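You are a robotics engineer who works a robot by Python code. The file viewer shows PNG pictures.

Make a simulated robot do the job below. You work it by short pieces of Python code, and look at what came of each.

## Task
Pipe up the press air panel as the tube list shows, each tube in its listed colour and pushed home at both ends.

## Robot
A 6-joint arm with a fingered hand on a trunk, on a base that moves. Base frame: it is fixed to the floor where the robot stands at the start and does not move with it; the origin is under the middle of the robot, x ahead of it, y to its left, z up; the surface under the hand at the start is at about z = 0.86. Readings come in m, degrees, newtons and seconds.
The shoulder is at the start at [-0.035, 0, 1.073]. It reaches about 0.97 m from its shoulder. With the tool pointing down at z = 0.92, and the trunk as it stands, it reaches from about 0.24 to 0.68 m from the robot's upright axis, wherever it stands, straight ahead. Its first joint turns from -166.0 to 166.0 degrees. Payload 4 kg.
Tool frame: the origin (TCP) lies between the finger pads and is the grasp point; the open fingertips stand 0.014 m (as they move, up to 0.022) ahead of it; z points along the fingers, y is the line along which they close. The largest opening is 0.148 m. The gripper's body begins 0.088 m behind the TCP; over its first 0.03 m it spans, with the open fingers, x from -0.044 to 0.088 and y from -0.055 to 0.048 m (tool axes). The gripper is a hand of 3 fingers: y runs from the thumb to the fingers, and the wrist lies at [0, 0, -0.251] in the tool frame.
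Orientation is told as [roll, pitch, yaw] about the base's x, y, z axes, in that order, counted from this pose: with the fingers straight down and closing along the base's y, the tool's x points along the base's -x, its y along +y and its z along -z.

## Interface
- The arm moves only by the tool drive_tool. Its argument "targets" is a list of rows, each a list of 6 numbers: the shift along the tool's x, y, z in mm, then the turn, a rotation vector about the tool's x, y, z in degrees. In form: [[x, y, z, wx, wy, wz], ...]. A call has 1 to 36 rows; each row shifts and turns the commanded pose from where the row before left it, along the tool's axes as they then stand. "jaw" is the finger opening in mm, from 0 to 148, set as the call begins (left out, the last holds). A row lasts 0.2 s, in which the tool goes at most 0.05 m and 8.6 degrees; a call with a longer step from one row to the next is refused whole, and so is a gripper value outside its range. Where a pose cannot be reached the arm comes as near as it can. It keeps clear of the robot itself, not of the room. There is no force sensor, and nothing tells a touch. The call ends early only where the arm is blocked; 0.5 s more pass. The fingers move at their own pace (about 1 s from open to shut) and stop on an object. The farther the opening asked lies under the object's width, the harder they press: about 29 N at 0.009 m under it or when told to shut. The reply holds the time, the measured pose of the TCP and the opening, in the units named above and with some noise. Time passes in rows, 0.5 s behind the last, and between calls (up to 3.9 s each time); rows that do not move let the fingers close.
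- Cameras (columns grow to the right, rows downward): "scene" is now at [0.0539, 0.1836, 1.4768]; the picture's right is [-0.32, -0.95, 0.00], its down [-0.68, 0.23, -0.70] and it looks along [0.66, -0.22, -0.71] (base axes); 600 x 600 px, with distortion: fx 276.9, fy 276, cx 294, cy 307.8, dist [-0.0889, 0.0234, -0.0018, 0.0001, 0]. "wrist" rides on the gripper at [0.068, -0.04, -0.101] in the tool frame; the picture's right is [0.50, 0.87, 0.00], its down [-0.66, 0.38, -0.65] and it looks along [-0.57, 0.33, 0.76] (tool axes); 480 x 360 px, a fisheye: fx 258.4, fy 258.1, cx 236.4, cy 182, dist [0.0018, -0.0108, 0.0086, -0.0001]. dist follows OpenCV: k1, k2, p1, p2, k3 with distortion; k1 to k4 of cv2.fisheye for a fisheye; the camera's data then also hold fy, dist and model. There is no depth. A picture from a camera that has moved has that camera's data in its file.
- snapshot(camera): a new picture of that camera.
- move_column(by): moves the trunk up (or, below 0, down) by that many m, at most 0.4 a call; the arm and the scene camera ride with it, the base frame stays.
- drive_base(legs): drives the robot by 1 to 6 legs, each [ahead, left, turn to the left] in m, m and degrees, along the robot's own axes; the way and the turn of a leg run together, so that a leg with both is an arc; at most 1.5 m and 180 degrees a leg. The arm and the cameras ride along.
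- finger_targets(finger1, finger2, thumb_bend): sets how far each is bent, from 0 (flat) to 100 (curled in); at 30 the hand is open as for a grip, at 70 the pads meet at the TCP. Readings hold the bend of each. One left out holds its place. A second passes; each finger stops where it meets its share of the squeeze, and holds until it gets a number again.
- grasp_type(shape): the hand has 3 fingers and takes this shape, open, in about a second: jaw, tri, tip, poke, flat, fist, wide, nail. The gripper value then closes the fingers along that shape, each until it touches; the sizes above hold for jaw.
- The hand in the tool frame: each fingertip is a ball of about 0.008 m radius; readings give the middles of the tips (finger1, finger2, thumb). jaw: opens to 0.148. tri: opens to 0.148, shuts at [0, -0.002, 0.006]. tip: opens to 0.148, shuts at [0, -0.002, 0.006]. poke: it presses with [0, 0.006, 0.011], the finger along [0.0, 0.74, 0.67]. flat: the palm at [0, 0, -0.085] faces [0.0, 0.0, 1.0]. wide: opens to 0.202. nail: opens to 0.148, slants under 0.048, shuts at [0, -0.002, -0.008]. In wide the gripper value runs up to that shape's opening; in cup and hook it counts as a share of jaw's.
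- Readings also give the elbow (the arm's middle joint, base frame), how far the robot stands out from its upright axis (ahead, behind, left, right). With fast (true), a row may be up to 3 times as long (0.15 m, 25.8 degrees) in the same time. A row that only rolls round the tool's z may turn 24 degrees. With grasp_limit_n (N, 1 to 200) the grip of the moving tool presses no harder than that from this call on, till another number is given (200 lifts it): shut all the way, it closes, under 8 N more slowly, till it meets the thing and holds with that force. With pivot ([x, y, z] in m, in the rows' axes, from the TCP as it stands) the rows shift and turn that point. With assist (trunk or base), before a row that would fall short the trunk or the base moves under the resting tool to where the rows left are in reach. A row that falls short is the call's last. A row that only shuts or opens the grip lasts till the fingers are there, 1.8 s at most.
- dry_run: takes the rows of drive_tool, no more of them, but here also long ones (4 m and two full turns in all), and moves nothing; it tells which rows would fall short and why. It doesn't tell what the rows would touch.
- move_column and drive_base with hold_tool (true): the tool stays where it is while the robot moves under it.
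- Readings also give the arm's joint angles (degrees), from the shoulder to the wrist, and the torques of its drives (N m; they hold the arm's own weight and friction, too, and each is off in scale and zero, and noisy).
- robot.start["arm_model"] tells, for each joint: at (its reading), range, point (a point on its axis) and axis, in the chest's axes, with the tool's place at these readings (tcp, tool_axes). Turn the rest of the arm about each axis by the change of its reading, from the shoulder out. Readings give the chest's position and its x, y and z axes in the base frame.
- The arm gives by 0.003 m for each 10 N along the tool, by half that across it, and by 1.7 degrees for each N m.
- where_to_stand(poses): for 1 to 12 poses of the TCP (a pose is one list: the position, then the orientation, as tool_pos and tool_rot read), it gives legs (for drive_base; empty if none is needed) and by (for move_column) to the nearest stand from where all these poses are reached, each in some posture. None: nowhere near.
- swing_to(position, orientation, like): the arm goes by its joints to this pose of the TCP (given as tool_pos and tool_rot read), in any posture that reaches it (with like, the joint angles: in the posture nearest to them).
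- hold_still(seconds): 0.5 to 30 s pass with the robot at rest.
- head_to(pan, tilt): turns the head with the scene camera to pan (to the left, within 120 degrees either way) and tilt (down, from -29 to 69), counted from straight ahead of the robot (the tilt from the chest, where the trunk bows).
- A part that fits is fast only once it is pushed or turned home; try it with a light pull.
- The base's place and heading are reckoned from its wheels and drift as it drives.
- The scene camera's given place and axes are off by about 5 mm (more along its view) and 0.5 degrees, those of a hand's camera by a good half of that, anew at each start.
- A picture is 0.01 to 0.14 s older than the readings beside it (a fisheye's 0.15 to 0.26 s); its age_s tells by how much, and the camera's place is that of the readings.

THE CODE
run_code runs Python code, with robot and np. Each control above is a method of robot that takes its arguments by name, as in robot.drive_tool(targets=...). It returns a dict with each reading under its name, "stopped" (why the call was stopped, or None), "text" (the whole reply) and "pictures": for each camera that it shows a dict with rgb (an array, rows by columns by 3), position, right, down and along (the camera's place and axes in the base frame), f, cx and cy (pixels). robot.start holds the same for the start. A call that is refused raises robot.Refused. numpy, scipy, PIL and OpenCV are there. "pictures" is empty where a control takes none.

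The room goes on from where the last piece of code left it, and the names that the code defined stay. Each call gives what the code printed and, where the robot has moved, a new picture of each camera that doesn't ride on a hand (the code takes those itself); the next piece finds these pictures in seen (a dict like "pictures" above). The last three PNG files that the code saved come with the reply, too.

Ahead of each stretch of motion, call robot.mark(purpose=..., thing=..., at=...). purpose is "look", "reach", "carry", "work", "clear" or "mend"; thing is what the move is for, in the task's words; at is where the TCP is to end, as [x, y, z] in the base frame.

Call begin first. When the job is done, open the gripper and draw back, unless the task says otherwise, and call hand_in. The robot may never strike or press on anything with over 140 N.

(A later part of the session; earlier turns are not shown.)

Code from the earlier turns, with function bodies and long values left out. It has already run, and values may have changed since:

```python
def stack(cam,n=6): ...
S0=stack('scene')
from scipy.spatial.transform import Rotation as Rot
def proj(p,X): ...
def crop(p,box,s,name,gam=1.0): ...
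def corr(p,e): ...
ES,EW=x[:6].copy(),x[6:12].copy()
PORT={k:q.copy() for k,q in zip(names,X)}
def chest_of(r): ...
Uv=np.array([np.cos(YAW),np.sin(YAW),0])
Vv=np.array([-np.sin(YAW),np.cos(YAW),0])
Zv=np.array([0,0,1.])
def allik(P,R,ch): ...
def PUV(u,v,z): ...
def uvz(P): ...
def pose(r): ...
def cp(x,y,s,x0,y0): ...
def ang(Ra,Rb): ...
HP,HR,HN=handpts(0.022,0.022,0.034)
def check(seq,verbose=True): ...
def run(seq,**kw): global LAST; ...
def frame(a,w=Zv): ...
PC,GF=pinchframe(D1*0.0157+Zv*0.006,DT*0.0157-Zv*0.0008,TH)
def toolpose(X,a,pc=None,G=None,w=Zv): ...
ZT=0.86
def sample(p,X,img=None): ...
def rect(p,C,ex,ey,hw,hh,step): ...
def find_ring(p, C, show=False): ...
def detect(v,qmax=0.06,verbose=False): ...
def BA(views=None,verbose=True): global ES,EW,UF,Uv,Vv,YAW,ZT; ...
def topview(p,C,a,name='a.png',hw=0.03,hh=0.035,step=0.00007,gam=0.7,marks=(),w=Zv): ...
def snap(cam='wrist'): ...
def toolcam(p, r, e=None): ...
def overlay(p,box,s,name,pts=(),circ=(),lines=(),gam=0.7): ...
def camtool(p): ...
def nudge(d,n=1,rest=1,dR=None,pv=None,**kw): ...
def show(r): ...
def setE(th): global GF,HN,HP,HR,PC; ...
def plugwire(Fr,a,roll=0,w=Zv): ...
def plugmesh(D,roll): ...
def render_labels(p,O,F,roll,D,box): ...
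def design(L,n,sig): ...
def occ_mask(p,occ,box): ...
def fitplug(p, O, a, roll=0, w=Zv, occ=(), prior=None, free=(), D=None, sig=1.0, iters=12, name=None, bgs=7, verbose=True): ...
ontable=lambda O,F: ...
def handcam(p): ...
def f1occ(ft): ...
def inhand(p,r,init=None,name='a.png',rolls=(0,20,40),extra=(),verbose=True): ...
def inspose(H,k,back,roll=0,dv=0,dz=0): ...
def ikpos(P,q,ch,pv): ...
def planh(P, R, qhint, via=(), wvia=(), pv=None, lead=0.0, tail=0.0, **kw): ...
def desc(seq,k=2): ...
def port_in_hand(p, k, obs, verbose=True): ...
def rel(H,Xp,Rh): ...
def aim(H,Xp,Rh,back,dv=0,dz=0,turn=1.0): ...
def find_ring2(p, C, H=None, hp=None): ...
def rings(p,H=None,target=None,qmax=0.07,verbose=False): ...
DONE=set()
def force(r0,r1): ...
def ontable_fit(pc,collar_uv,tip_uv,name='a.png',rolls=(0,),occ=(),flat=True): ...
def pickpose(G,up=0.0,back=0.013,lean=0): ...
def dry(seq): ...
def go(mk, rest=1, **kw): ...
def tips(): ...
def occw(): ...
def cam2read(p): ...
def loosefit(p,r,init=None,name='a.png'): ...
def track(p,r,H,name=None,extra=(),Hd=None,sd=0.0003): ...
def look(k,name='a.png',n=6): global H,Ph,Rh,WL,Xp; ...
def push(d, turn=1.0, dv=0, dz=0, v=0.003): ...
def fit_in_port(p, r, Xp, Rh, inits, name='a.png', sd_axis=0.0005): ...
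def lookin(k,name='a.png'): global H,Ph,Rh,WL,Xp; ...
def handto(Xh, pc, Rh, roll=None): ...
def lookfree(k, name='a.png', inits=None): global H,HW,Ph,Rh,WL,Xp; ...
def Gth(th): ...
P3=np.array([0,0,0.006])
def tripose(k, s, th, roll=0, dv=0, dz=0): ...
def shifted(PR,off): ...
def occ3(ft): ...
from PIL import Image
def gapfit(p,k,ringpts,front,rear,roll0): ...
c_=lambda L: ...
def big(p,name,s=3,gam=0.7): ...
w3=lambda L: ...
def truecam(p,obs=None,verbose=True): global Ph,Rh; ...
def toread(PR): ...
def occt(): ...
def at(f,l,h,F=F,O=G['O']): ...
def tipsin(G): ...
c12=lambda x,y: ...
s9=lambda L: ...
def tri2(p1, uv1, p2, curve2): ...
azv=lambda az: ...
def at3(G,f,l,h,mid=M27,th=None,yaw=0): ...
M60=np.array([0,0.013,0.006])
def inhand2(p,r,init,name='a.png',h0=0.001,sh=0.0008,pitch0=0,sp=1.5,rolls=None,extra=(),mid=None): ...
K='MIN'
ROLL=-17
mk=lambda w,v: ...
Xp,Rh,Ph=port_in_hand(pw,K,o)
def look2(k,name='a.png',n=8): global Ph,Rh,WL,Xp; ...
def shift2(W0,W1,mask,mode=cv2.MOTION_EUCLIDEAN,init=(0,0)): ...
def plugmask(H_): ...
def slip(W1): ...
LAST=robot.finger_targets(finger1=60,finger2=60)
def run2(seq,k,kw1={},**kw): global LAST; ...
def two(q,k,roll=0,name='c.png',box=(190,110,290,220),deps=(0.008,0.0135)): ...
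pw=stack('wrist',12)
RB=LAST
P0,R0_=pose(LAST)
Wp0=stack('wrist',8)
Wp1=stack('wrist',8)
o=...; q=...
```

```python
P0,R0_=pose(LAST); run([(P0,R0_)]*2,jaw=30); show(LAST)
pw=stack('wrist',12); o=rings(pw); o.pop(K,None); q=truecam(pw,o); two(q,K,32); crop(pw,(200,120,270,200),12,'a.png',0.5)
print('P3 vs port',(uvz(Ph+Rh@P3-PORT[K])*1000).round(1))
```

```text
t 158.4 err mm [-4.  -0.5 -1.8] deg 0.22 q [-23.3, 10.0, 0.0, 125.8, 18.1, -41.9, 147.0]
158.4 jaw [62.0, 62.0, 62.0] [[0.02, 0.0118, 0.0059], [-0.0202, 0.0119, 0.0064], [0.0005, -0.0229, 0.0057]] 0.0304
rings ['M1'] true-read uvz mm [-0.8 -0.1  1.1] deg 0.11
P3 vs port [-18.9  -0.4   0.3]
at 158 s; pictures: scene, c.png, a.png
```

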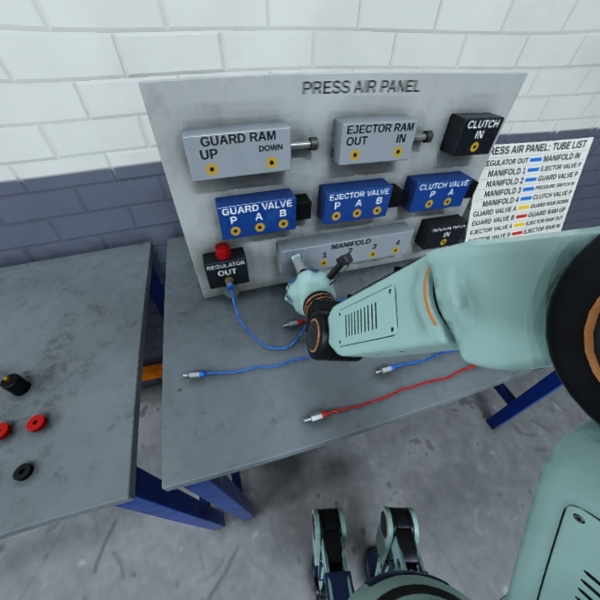

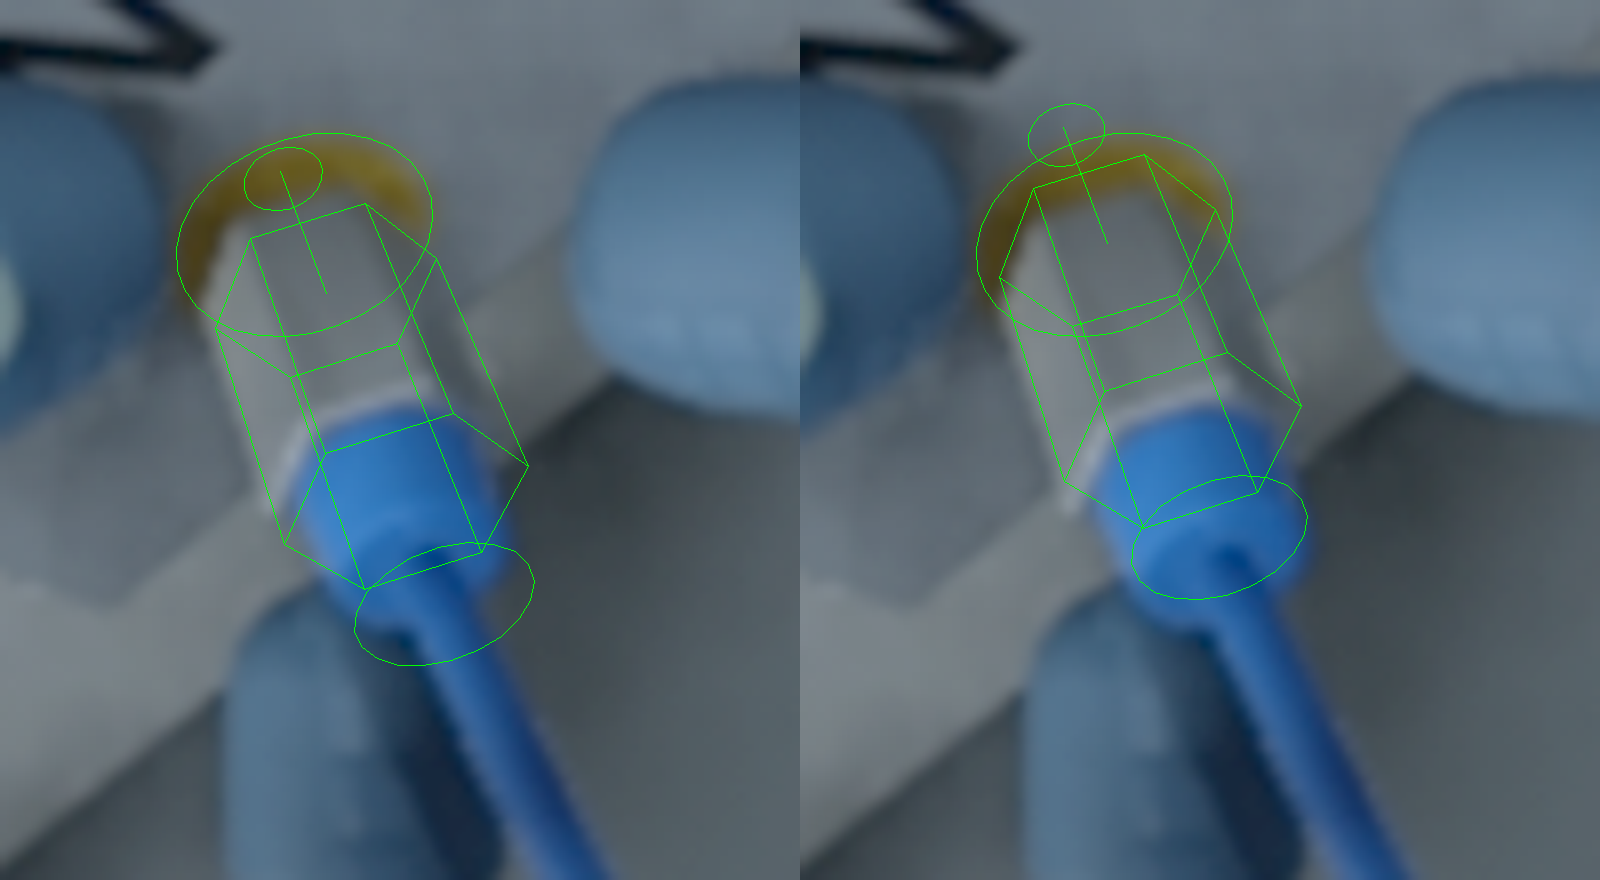

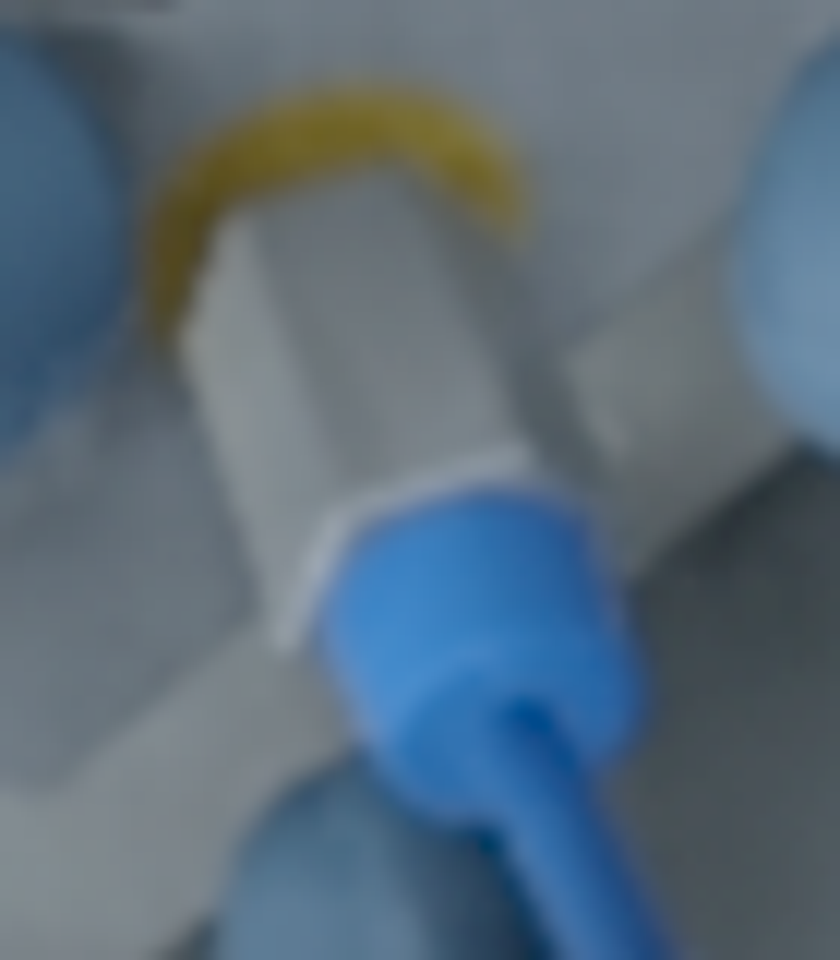

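```python
robot.mark(purpose='mend',thing='push blue plug home in MANIFOLD IN',at=(pose(LAST)[0]+Uv*0.005).tolist())
RB=LAST; P0,R0_=pose(LAST); LOG=[]
def rec():
    W_=stack('wrist',6); o=rings(W_); o.pop(K,None); q=truecam(W_,o,False); f=force(RB,LAST)
    LOG.append((W_,q,f)); print('F',f,'tips vs port',(uvz(Ph+np.array(LAST['fingertips'])@Rh.T-PORT[K])*1000).round(1)[:,0],'P3',(uvz(Ph+Rh@P3-PORT[K])*1000).round(1),LAST['bend'])
run([(P0+Uv*0.001,R0_),(P0+Uv*0.004,R0_),(P0+Uv*0.008,R0_),(P0+Uv*0.008,R0_),(P0+Uv*0.008,R0_)],jaw=0); rec()
for i in range(3):
    nudge(Uv*0.005,1,2); rec()
def sheet(L,k,roll,name='c.png',dep=0.0135,box=(205,125,275,205),s=6):
    ims=[]
    for W_,q,f in L:
        overlay(q,box,s,name,lines=plugwire(PORT[k]-Uv*(0.014-dep),Uv,roll)+[[PORT[k]+0.0095*(np.cos(t)*Vv+np.sin(t)*Zv) for t in np.linspace(0,6.283,30)]],gam=0.55); ims.append(np.array(Image.open(name)))
    Image.fromarray(np.concatenate(ims,1)).save(name)
sheet(LOG,K,32)
```

```text
t 159.9 err mm [ 0.7 -0.7  1.2] deg 0.1 q [-23.1, 10.8, 0.0, 124.3, 18.0, -41.3, 146.9]
F [-1.4 -0.6 -1.1] tips vs port [-13.4 -13.9  -9.2] P3 [-10.8  -0.3   0.8] [68.0, 67.0, 67.0]
t 160.6 err mm [-4.3 -1.2  0.1] deg 0.0 q [-23.1, 11.0, 0.0, 124.0, 18.1, -41.2, 146.9]
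F [ 8.8 -0.1 -3.3] tips vs port [-12.8 -13.3  -8.6] P3 [-10.2  -0.3   1. ] [68.0, 67.0, 67.0]
t 161.3 err mm [-3.2  0.2  1.8] deg 0.1 q [-23.2, 11.2, 0.0, 123.6, 18.3, -40.9, 146.7]
F [20.4  0.7 -5.6] tips vs port [-11.1 -12.4  -8.1] P3 [-8.1 -0.2  1. ] [68.0, 67.0, 67.0]
t 162.0 err mm [-5.  -1.4 -0.4] deg 0.1 q [-23.2, 11.4, 0.0, 123.1, 18.5, -40.7, 146.5]
F [29.6  1.3 -7.1] tips vs port [-10.9 -10.9  -7.2] P3 [-7.2  0.2  1.8] [68.0, 66.0, 67.0]
at 162 s; pictures: scene, c.png
```

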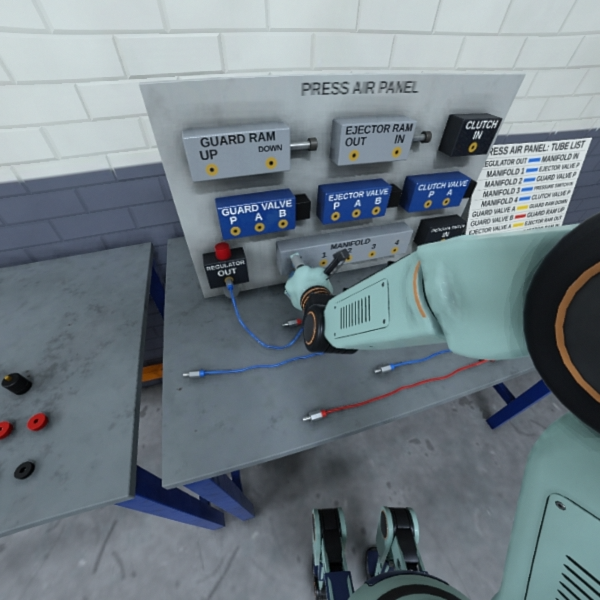

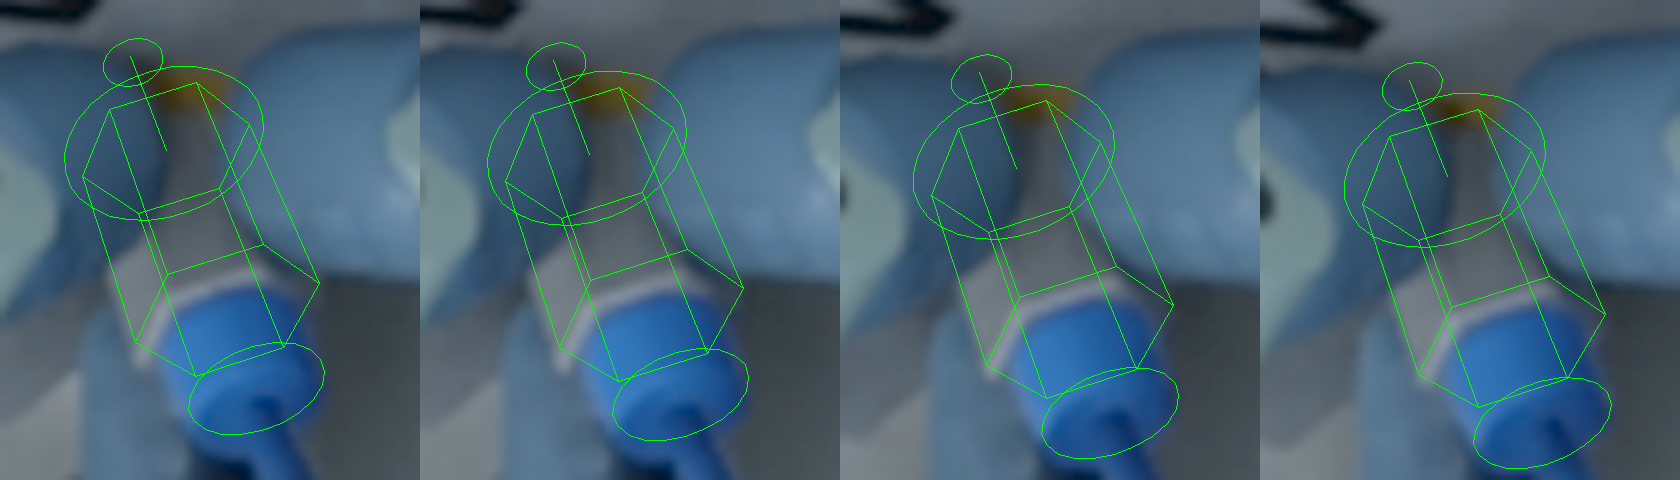

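```python
nudge(-Uv*0.013,2,0)
nudge(-Uv*0.0075,1,2,jaw=26); RB=LAST; LOG=[]; rec(); crop(LOG[-1][0],(200,120,270,200),12,'a.png',0.5)
```

```text
t 162.7 err mm [12.   3.6 -0.9] deg 0.14 q [-23.2, 10.9, 0.0, 124.1, 18.2, -41.4, 146.9]
t 163.8 err mm [-0.6  0.9  0.1] deg 0.32 q [-23.3, 10.2, 0.0, 125.3, 18.3, -41.7, 146.9]
F [0. 0. 0.] tips vs port [-20.7 -20.1 -10.9] P3 [-16.9   0.3   0.7] [63.0, 63.0, 63.0]
at 164 s; pictures: scene, a.png
```

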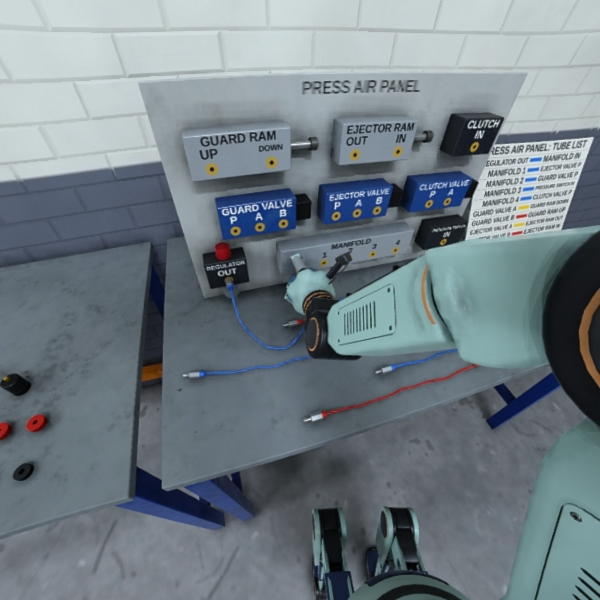

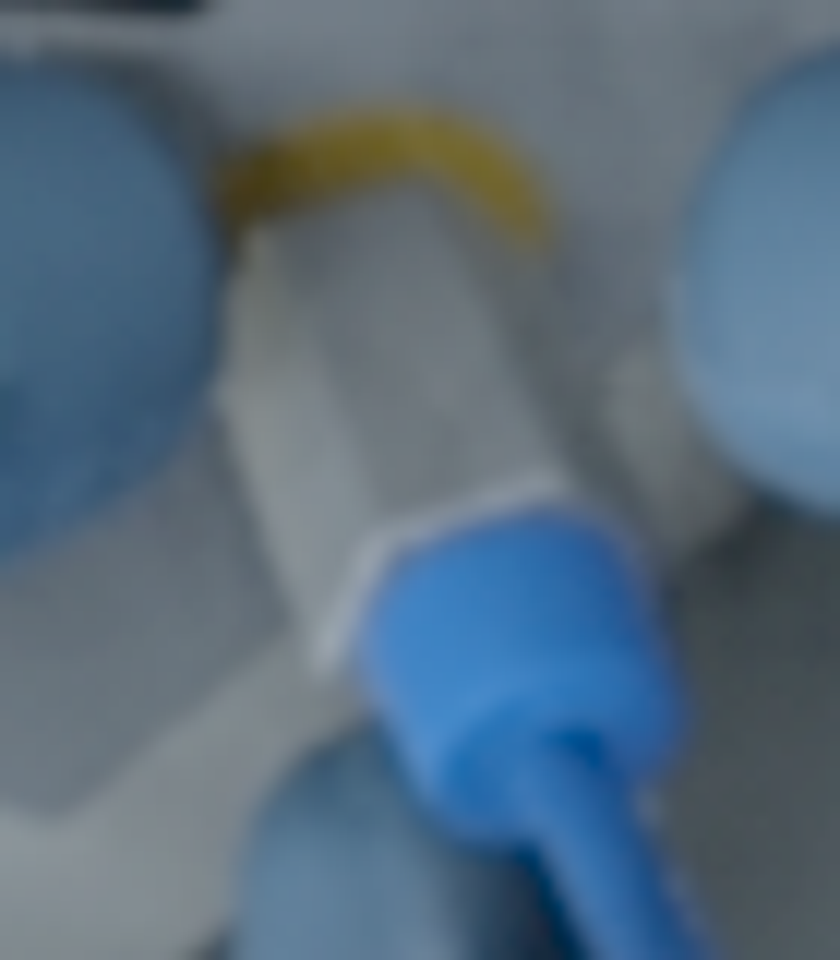

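```python
T=toread(tripose(K,0.0335,72,ROLL)); run([T,T]); RB=LAST
P0,R0_=pose(LAST); run([(P0,R0_)],jaw=0); show(LAST); LOG=[]; rec()
for i in range(3):
    nudge(Uv*0.006,1,2); rec()
sheet(LOG,K,32,box=(200,110,275,200),s=5)
```

```text
t 164.4 err mm [ 0.6 -0.9 -0.7] deg 0.3 q [-23.8, 8.6, 0.0, 128.4, 19.1, -43.4, 146.8]
t 165.9 err mm [-0.1 -0.4 -0.2] deg 0.22 q [-23.8, 8.6, 0.0, 128.4, 19.1, -43.3, 146.8]
165.9 jaw [69.0, 67.0, 68.0] [[0.0083, 0.0045, 0.0068], [-0.0115, 0.0069, 0.0065], [0.0003, -0.0123, 0.0055]] 0.0058
F [-2.6  1.   1.7] tips vs port [-33. -34. -29.] P3 [-32.3  -1.1  -0.6] [69.0, 67.0, 68.0]
t 166.7 err mm [-5.4 -0.7 -0.7] deg 0.37 q [-23.8, 8.9, 0.0, 127.9, 19.2, -42.9, 146.6]
F [11.7  0.1 -1. ] tips vs port [-32.9 -33.5 -28.9] P3 [-30.7  -0.4  -1.4] [70.0, 69.0, 68.0]
t 167.5 err mm [-2.4 -0.7  1.9] deg 0.16 q [-23.8, 9.2, 0.0, 127.2, 19.4, -42.4, 146.4]
F [19.   0.3 -1.9] tips vs port [-31.6 -30.9 -26.6] P3 [-28.5  -0.1  -0.9] [70.0, 69.0, 68.0]
t 168.2 err mm [-5.3 -1.6  0.1] deg 0.0 q [-23.7, 9.4, 0.0, 126.7, 19.5, -42.0, 146.3]
F [31.7 -0.1 -3.8] tips vs port [-31.5 -30.6 -26.2] P3 [-27.3   0.1  -0.7] [70.0, 69.0, 68.0]
at 168 s; pictures: scene, c.png
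```

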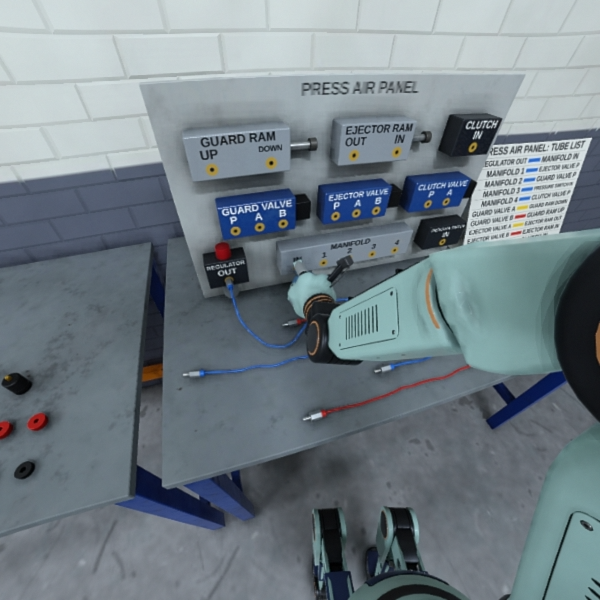

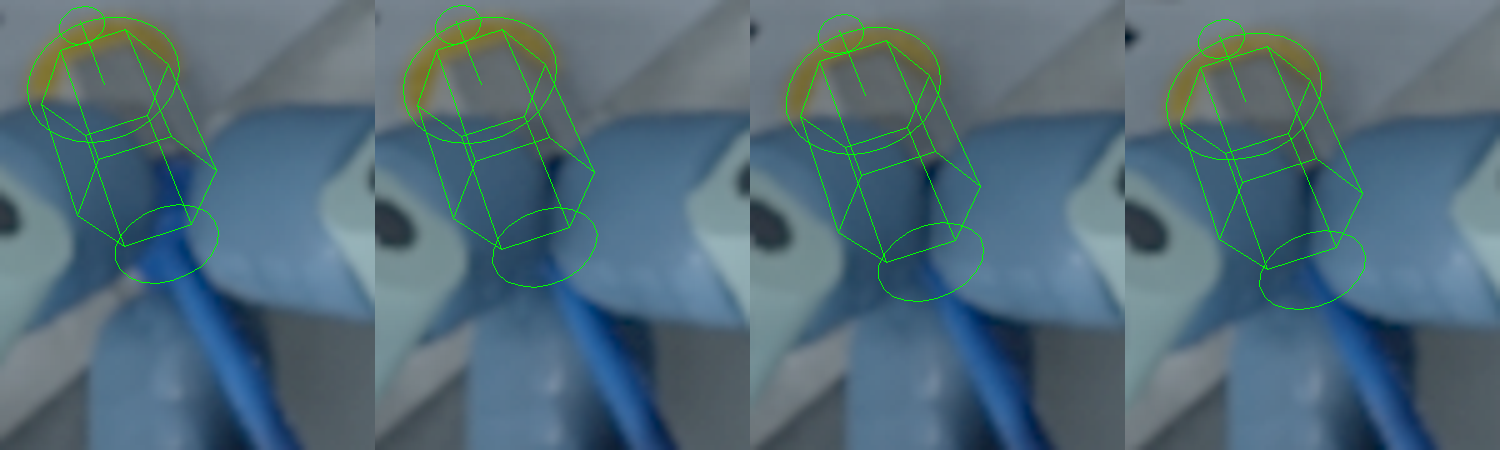

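```python
nudge(Uv*0.006,1,2); rec()
def seats(L,k,name='c.png'):
    ims=[]
    for W_,q,f in L:
        im,ins,xs,ys=rect(q,PORT[k],-Vv,-Zv,0.014,0.016,0.0001); im=(255*(np.clip(im,0,255)/255)**0.55).astype(np.uint8); ims.append(im)
    Image.fromarray(np.concatenate(ims,1)).save(name)
seats(LOG,K)
```

```text
t 168.9 err mm [0.2 0.6 3.7] deg 0.61 q [-23.8, 9.8, 0.0, 125.7, 19.7, -41.8, 146.0]
F [ 33.7  -2.4 -12.3] tips vs port [-23.5 -22.7 -24.7] P3 [-21.4   1.    3.9] [69.0, 66.0, 69.0]
at 169 s; pictures: scene, c.png
```

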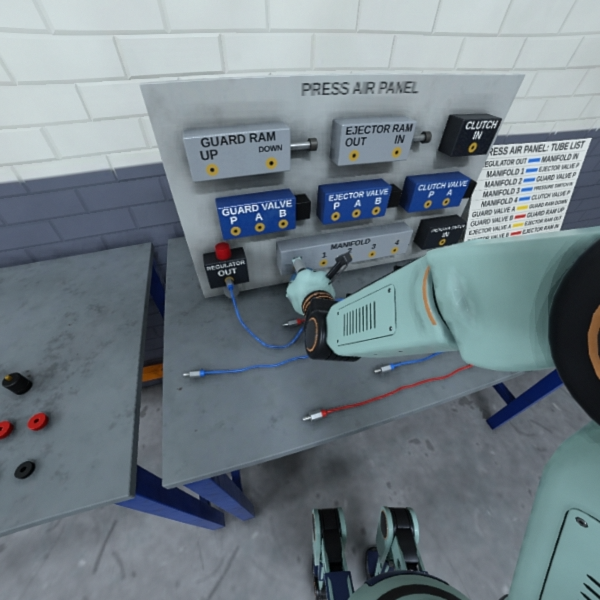

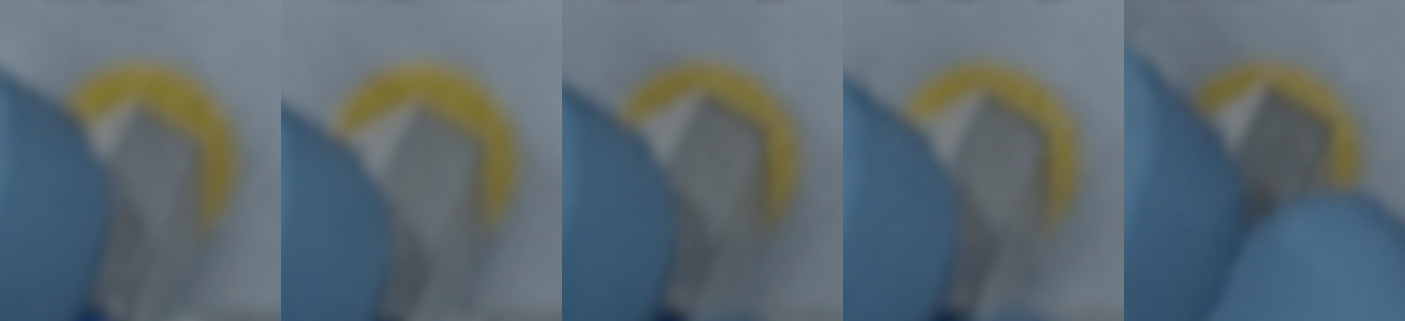

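```python
robot.mark(purpose='clear',thing='blue plug in MANIFOLD IN',at=(pose(LAST)[0]-Uv*0.012).tolist())
P0,R0_=pose(LAST)
run2([(P0-Uv*d,R0_) for d in (0.006,0.012,0.014,0.018,0.022,0.022,0.022)],2,jaw=32)
pw=stack('wrist',12); o=rings(pw); o.pop(K,None); q=truecam(pw,o); LOG.append((pw,q,None)); seats(LOG[2:],K); crop(pw,(200,110,270,190),12,'a.png',0.5)
print('P3 vs port',(uvz(Ph+Rh@P3-PORT[K])*1000).round(1)); DONE.add('MIN')
```

```text
t 171.1 err mm [12.8  3.4 -4.7] deg 0.2 q [-23.9, 8.9, 0.0, 128.0, 19.2, -43.2, 146.7]
rings ['M1', 'GB'] true-read uvz mm [ 0.9 -0.5 -1.3] deg 0.18
P3 vs port [-29.1  -0.5  -1.4]
at 171 s; pictures: scene, c.png, a.png
```

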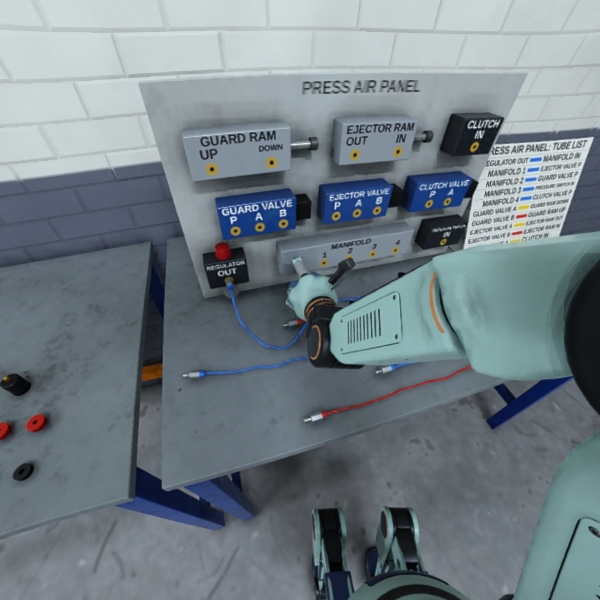

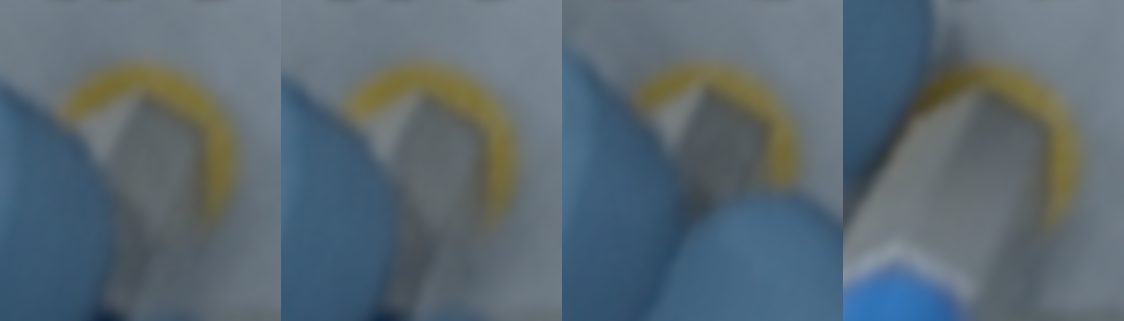

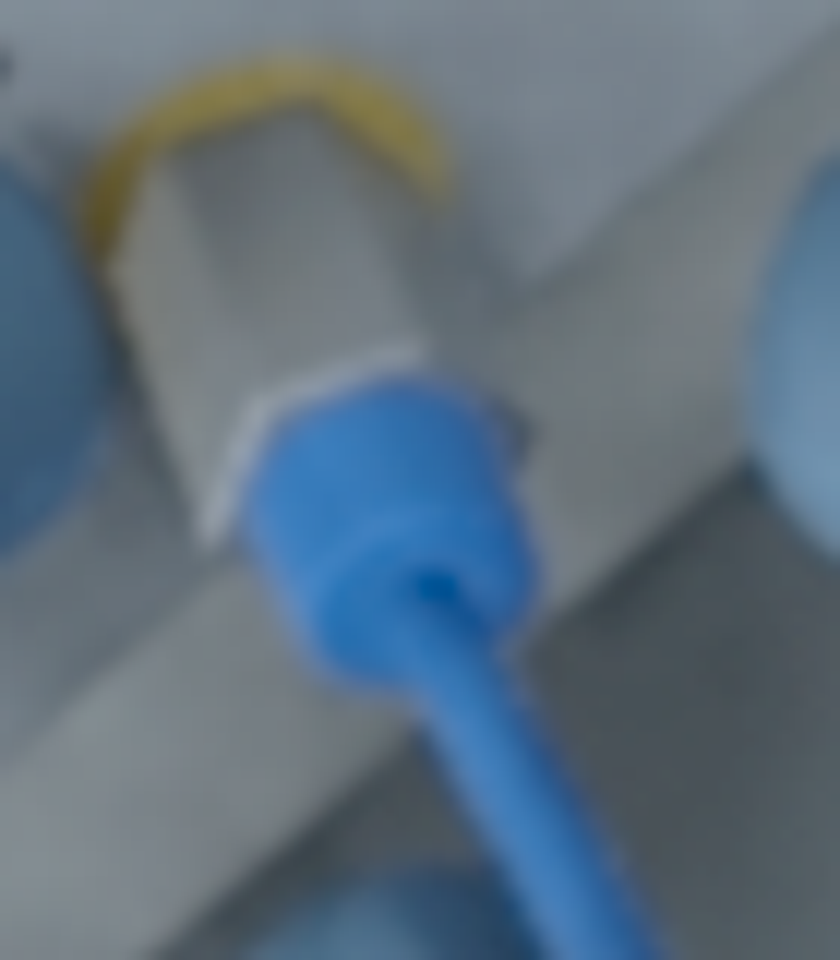

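```python
c_=lambda L,x0=200,y0=110:np.array([cp(x,y,12,x0,y0) for x,y in L])
gapfit(pw,K,c_([(82,215),(100,160),(150,108),(220,68),(300,52),(380,72),(440,125),(460,180)]),c_([(152,152),(310,100),(108,278)]),c_([(255,405),(200,540),(415,338)]),32)
ps=stack('scene',4); big(ps,'s.png',2,1.0); big(pw,'w.png')
```

```text
ring off [ 0.3 -0.5] gap mm 1.1 yaw,pitch,roll [-1.   1.1 28. ] res [ 0.6  0.8 -0.4 -0.3  0.4 -0.1  0.9  3.   1.2 -0.1  0.5 -1.   2.7 -0.  -1.3 -0.   1.  -0.8  0.1  0.7 -0.4  0.4]
at 171 s; pictures: s.png, w.png
```

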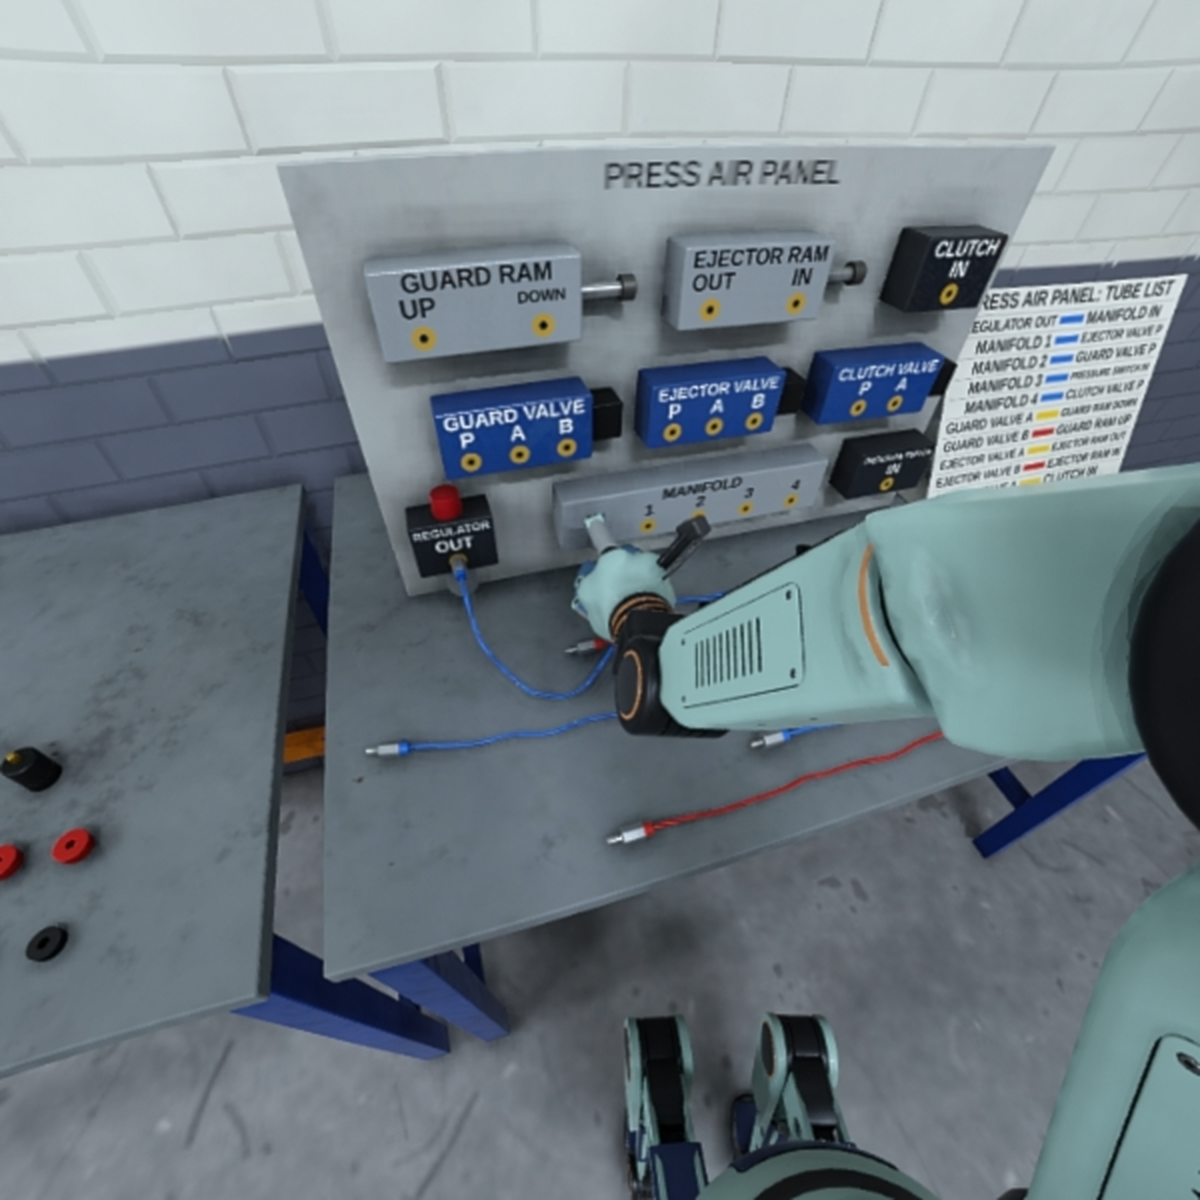

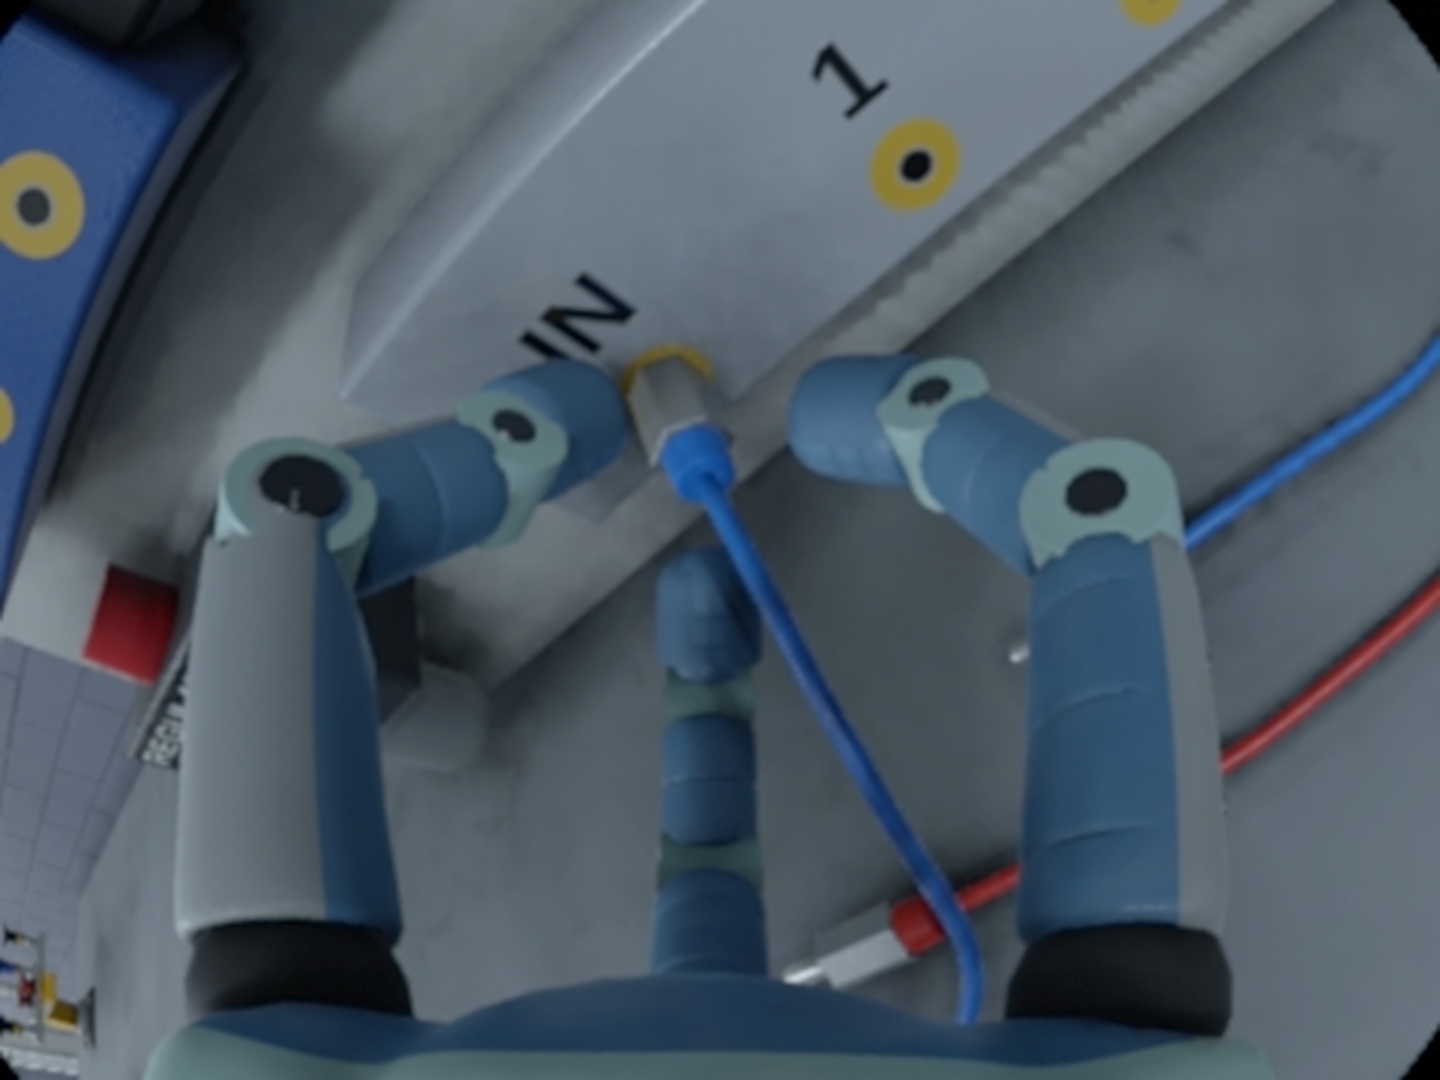

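```python
def mkG(u,v,az,collar=True):
    a=azv(az); return dict(O=PUV(u,v,ZT+0.007)+a*(0.028 if collar else 0),a=a,roll=0)
def hoverpose(G,d=0.045,yaw=0,l=0,th=45):
    a=Rot.from_rotvec(Zv*np.radians(yaw)).apply(G['a']*[1,1,0]); X=G['O']-G['a']*0.016+frame(a)[:,1]*l; X[2]=ZT+0.008
    P,R=toolpose(X,a,pc=M60,G=Gth(th)); return P-R[:,2]*d,R
def clear(seq,verbose=True):
    # least distance of hand spheres and wrist to the block faces
    m=9;who=None
    for i,(P,R) in enumerate(seq):
        W=P+HP@R.T; d=np.where(W[:,2]+HR>ZT+0.058,UF,UF+0.04)-(W@Uv+HR); d[:12][[3,7]]=9
        if d.min()<m: m=d.min(); who=(i,HN[d.argmin()])
    if verbose: print('panel clearance mm',round(m*1000,1),who)
    return m
Gb=mkG(0.572,-0.427,-88); ch=chest_of(LAST)
for yaw in (0,12,20):
    T=hoverpose(Gb,0,yaw); clear([T]); print([np.round(x) for x in allik(*T,ch)])
crop(S0,(300,255,420,335),10,'a.png',0.8)
for n_ in ('S2','S3','S4','S5','S6','S7'):
    p=corr(globals()[n_],ES); print(n_,proj(p,Gb['O'])[0].round())
```

```text
panel clearance mm -1.2 (0, 'body')
[array([  8.,  41.,  58., -47.,  56., -94.]), array([  8.,  41.,  58., 133., -56.,  86.])]
panel clearance mm 15.8 (0, 'body')
[array([ 10.,  36.,  69., -49.,  42., -99.]), array([ 10.,  36.,  69., 131., -42.,  81.])]
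panel clearance mm 25.4 (0, 'body')
[array([  12.,   33.,   74.,  -48.,   34., -105.]), array([ 12.,  33.,  74., 132., -34.,  75.])]
S2 [564. 298.]
S3 [-60180. -80130.]
S4 [444. 295.]
S5 [444. 295.]
S6 [462. 270.]
S7 [462. 270.]
at 171 s; pictures: a.png
```

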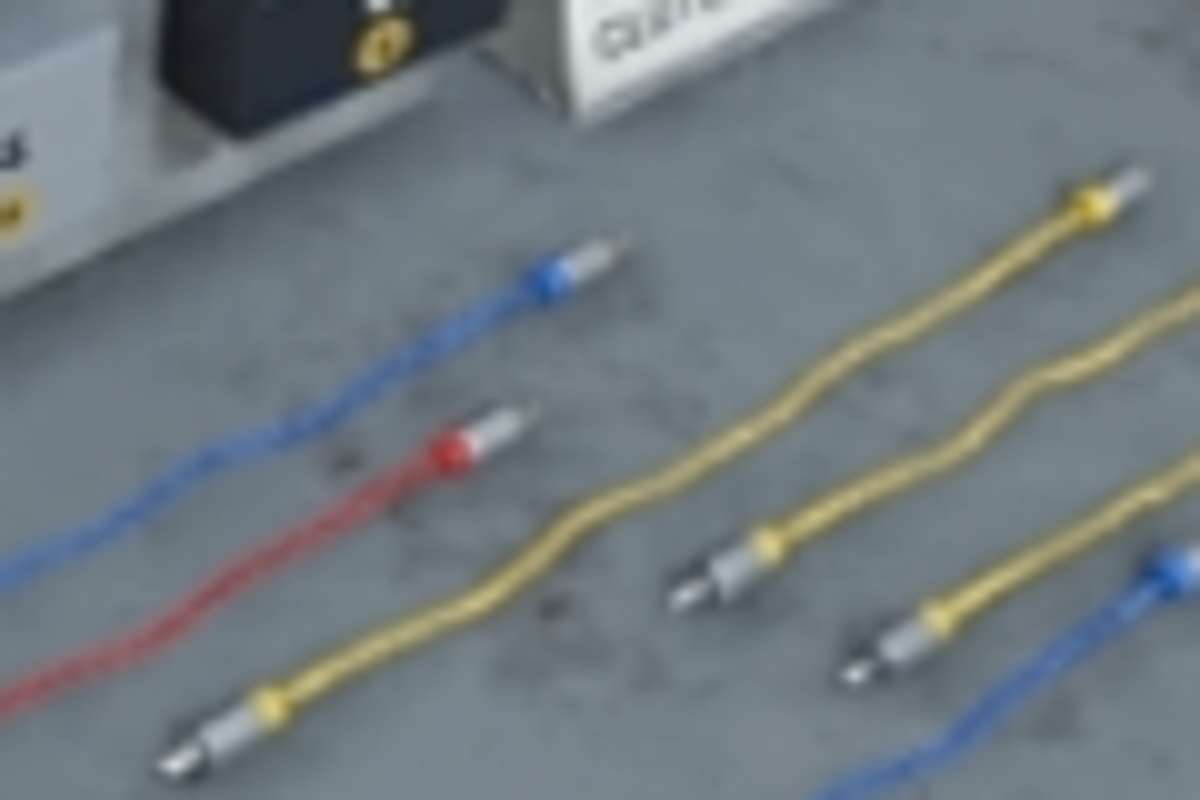

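```python
def tohover(G,via,qhint,d=0.045,yaw=0,thing='',lead=0.12,wvia=(),go_=True):
    global LAST,RB,pw,q,mk
    P,R=hoverpose(G,d,yaw)
    mk=lambda w,v: planh(P,R,np.array(qhint,float),via=via,lead=lead,wvia=wvia,w=w,v=v)
    if not go_:
        seq=mk(7.5,0.04); desc(seq); check(seq); clear(seq); print(dry(seq)); return
    robot.mark(purpose='reach',thing=thing,at=hoverpose(G,0,yaw)[0].tolist())
    go(mk,rest=0,jaw=34)
    LAST=robot.finger_targets(finger1=60,finger2=60,thumb_bend=100); show(LAST); RB=LAST
    pw=stack('wrist',8); big(pw,'w.png'); q=truecam(pw)
P0,R0_=pose(LAST); c0=P0+R0_@PC
via=[c0-Uv*0.02+Zv*0.025+Vv*0.004,c0-Uv*0.05+Zv*0.045-Vv*0.07,PUV(0.55,-0.28,0.96)]
tohover(Gb,via,[10,36,69,131,-42,81],yaw=10,go_=False)
```

```text
[0.582 0.022 0.943] az 9 el 26 roll -17
[ 0.552 -0.008  0.976] az 1 el 27 roll -16
[ 0.532 -0.076  0.981] az -13 el 25 roll -16
[ 0.532 -0.144  0.977] az -27 el 22 roll -15
[ 0.541 -0.213  0.97 ] az -42 el 19 roll -14
[ 0.55  -0.281  0.96 ] az -56 el 15 roll -10
[ 0.557 -0.347  0.939] az -68 el 8 roll -6
[ 0.565 -0.403  0.909] az -77 el 1 roll -1
[ 0.567 -0.411  0.905] az -78 el 0 roll 0
rows 16 ok True ikerr 0.0 qend [  8.  31.  71. 131. -47.  83.] min [-25.  -1.  71.  19. -47.  83.] max [  8.  31. 133. 131. -43. 147.] step [ 4.  5.  8. 10.  0.  6.] zmin 0.8951 umax 0.6096
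panel clearance mm 10.6 (15, 't1')
True
at 171 s; pictures: scene
```

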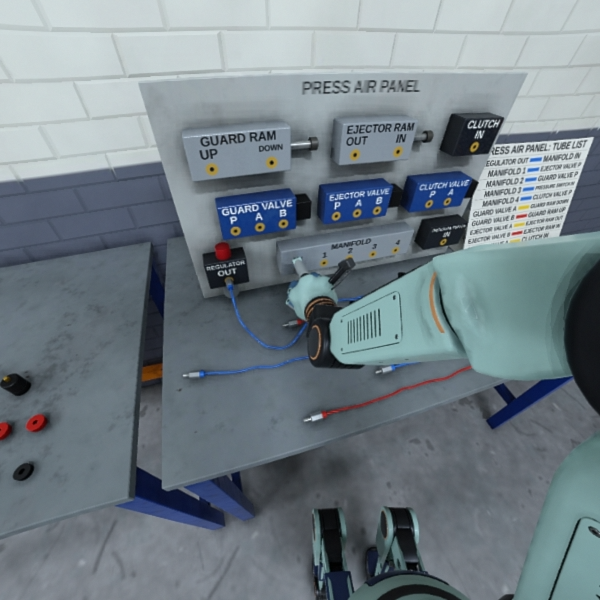

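```python
Gb=mkG(0.568,-0.427,-88)
tohover(Gb,via,[10,36,69,131,-42,81],yaw=10,thing='right plug of the second blue tube')
```

```text
rows 16 ok True ikerr 0.0 qend [  8.  31.  72. 131. -47.  83.] min [-25.  -1.  72.  19. -47.  83.] max [  8.  31. 133. 131. -43. 147.] step [ 4.  4.  8. 10.  0.  6.] zmin 0.8951 umax 0.6056
t 174.9 err mm [ 0.5 -0.6 -1.4] deg 0.27 q [7.7, 30.7, 0.0, 72.4, 130.7, -46.6, 83.4]
176.1 fingers [60.0, 60.0, 100.0] [[0.0234, 0.0126, 0.006], [-0.0225, 0.0128, 0.006], [0.0003, 0.0278, -0.0385]] 0.0366
rings [] true-read uvz mm [-1.2  1.4 -0.4] deg 0.08
at 176 s; pictures: scene, w.png
```

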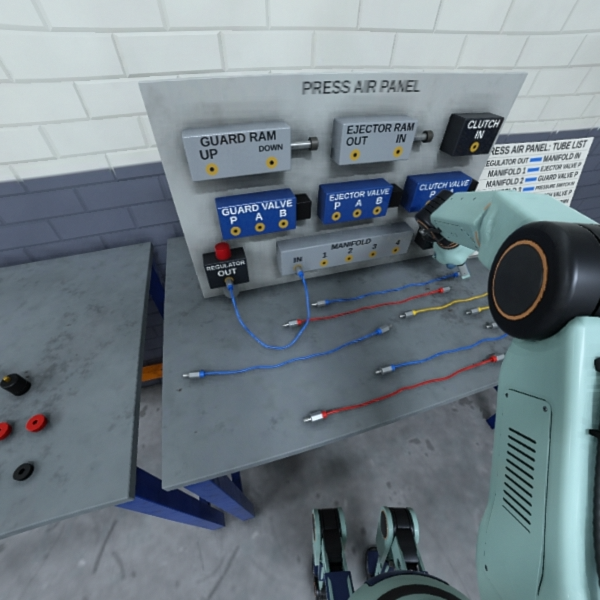

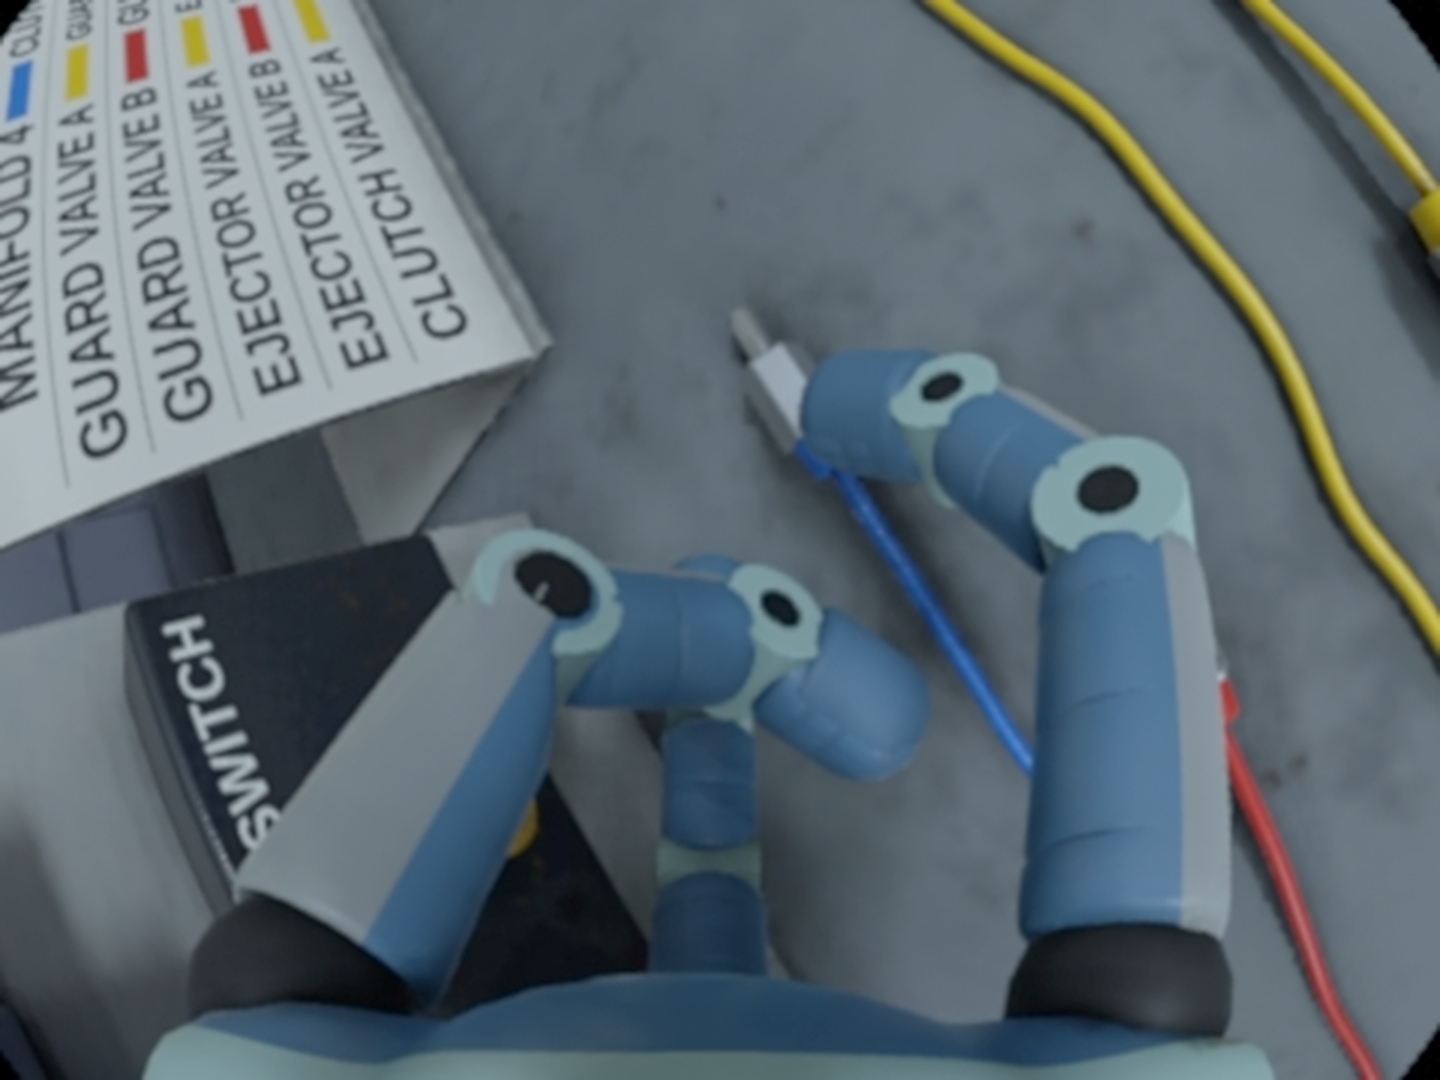

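```python
robot.mark(purpose='look',thing='the fifth blue tube',at=pose(LAST)[0].tolist())
for i in range(3):
    r=robot.head_to(pan=-80,tilt=28); print(r['time'],r['head pan, tilt'])
    if abs(r['head pan, tilt'][0]+80)<2: break
SR=stack('scene',6); big(SR,'s.png',2,0.9)
```

```text
178.0 [-80.0, 28.1]
at 178 s; pictures: scene, s.png
```

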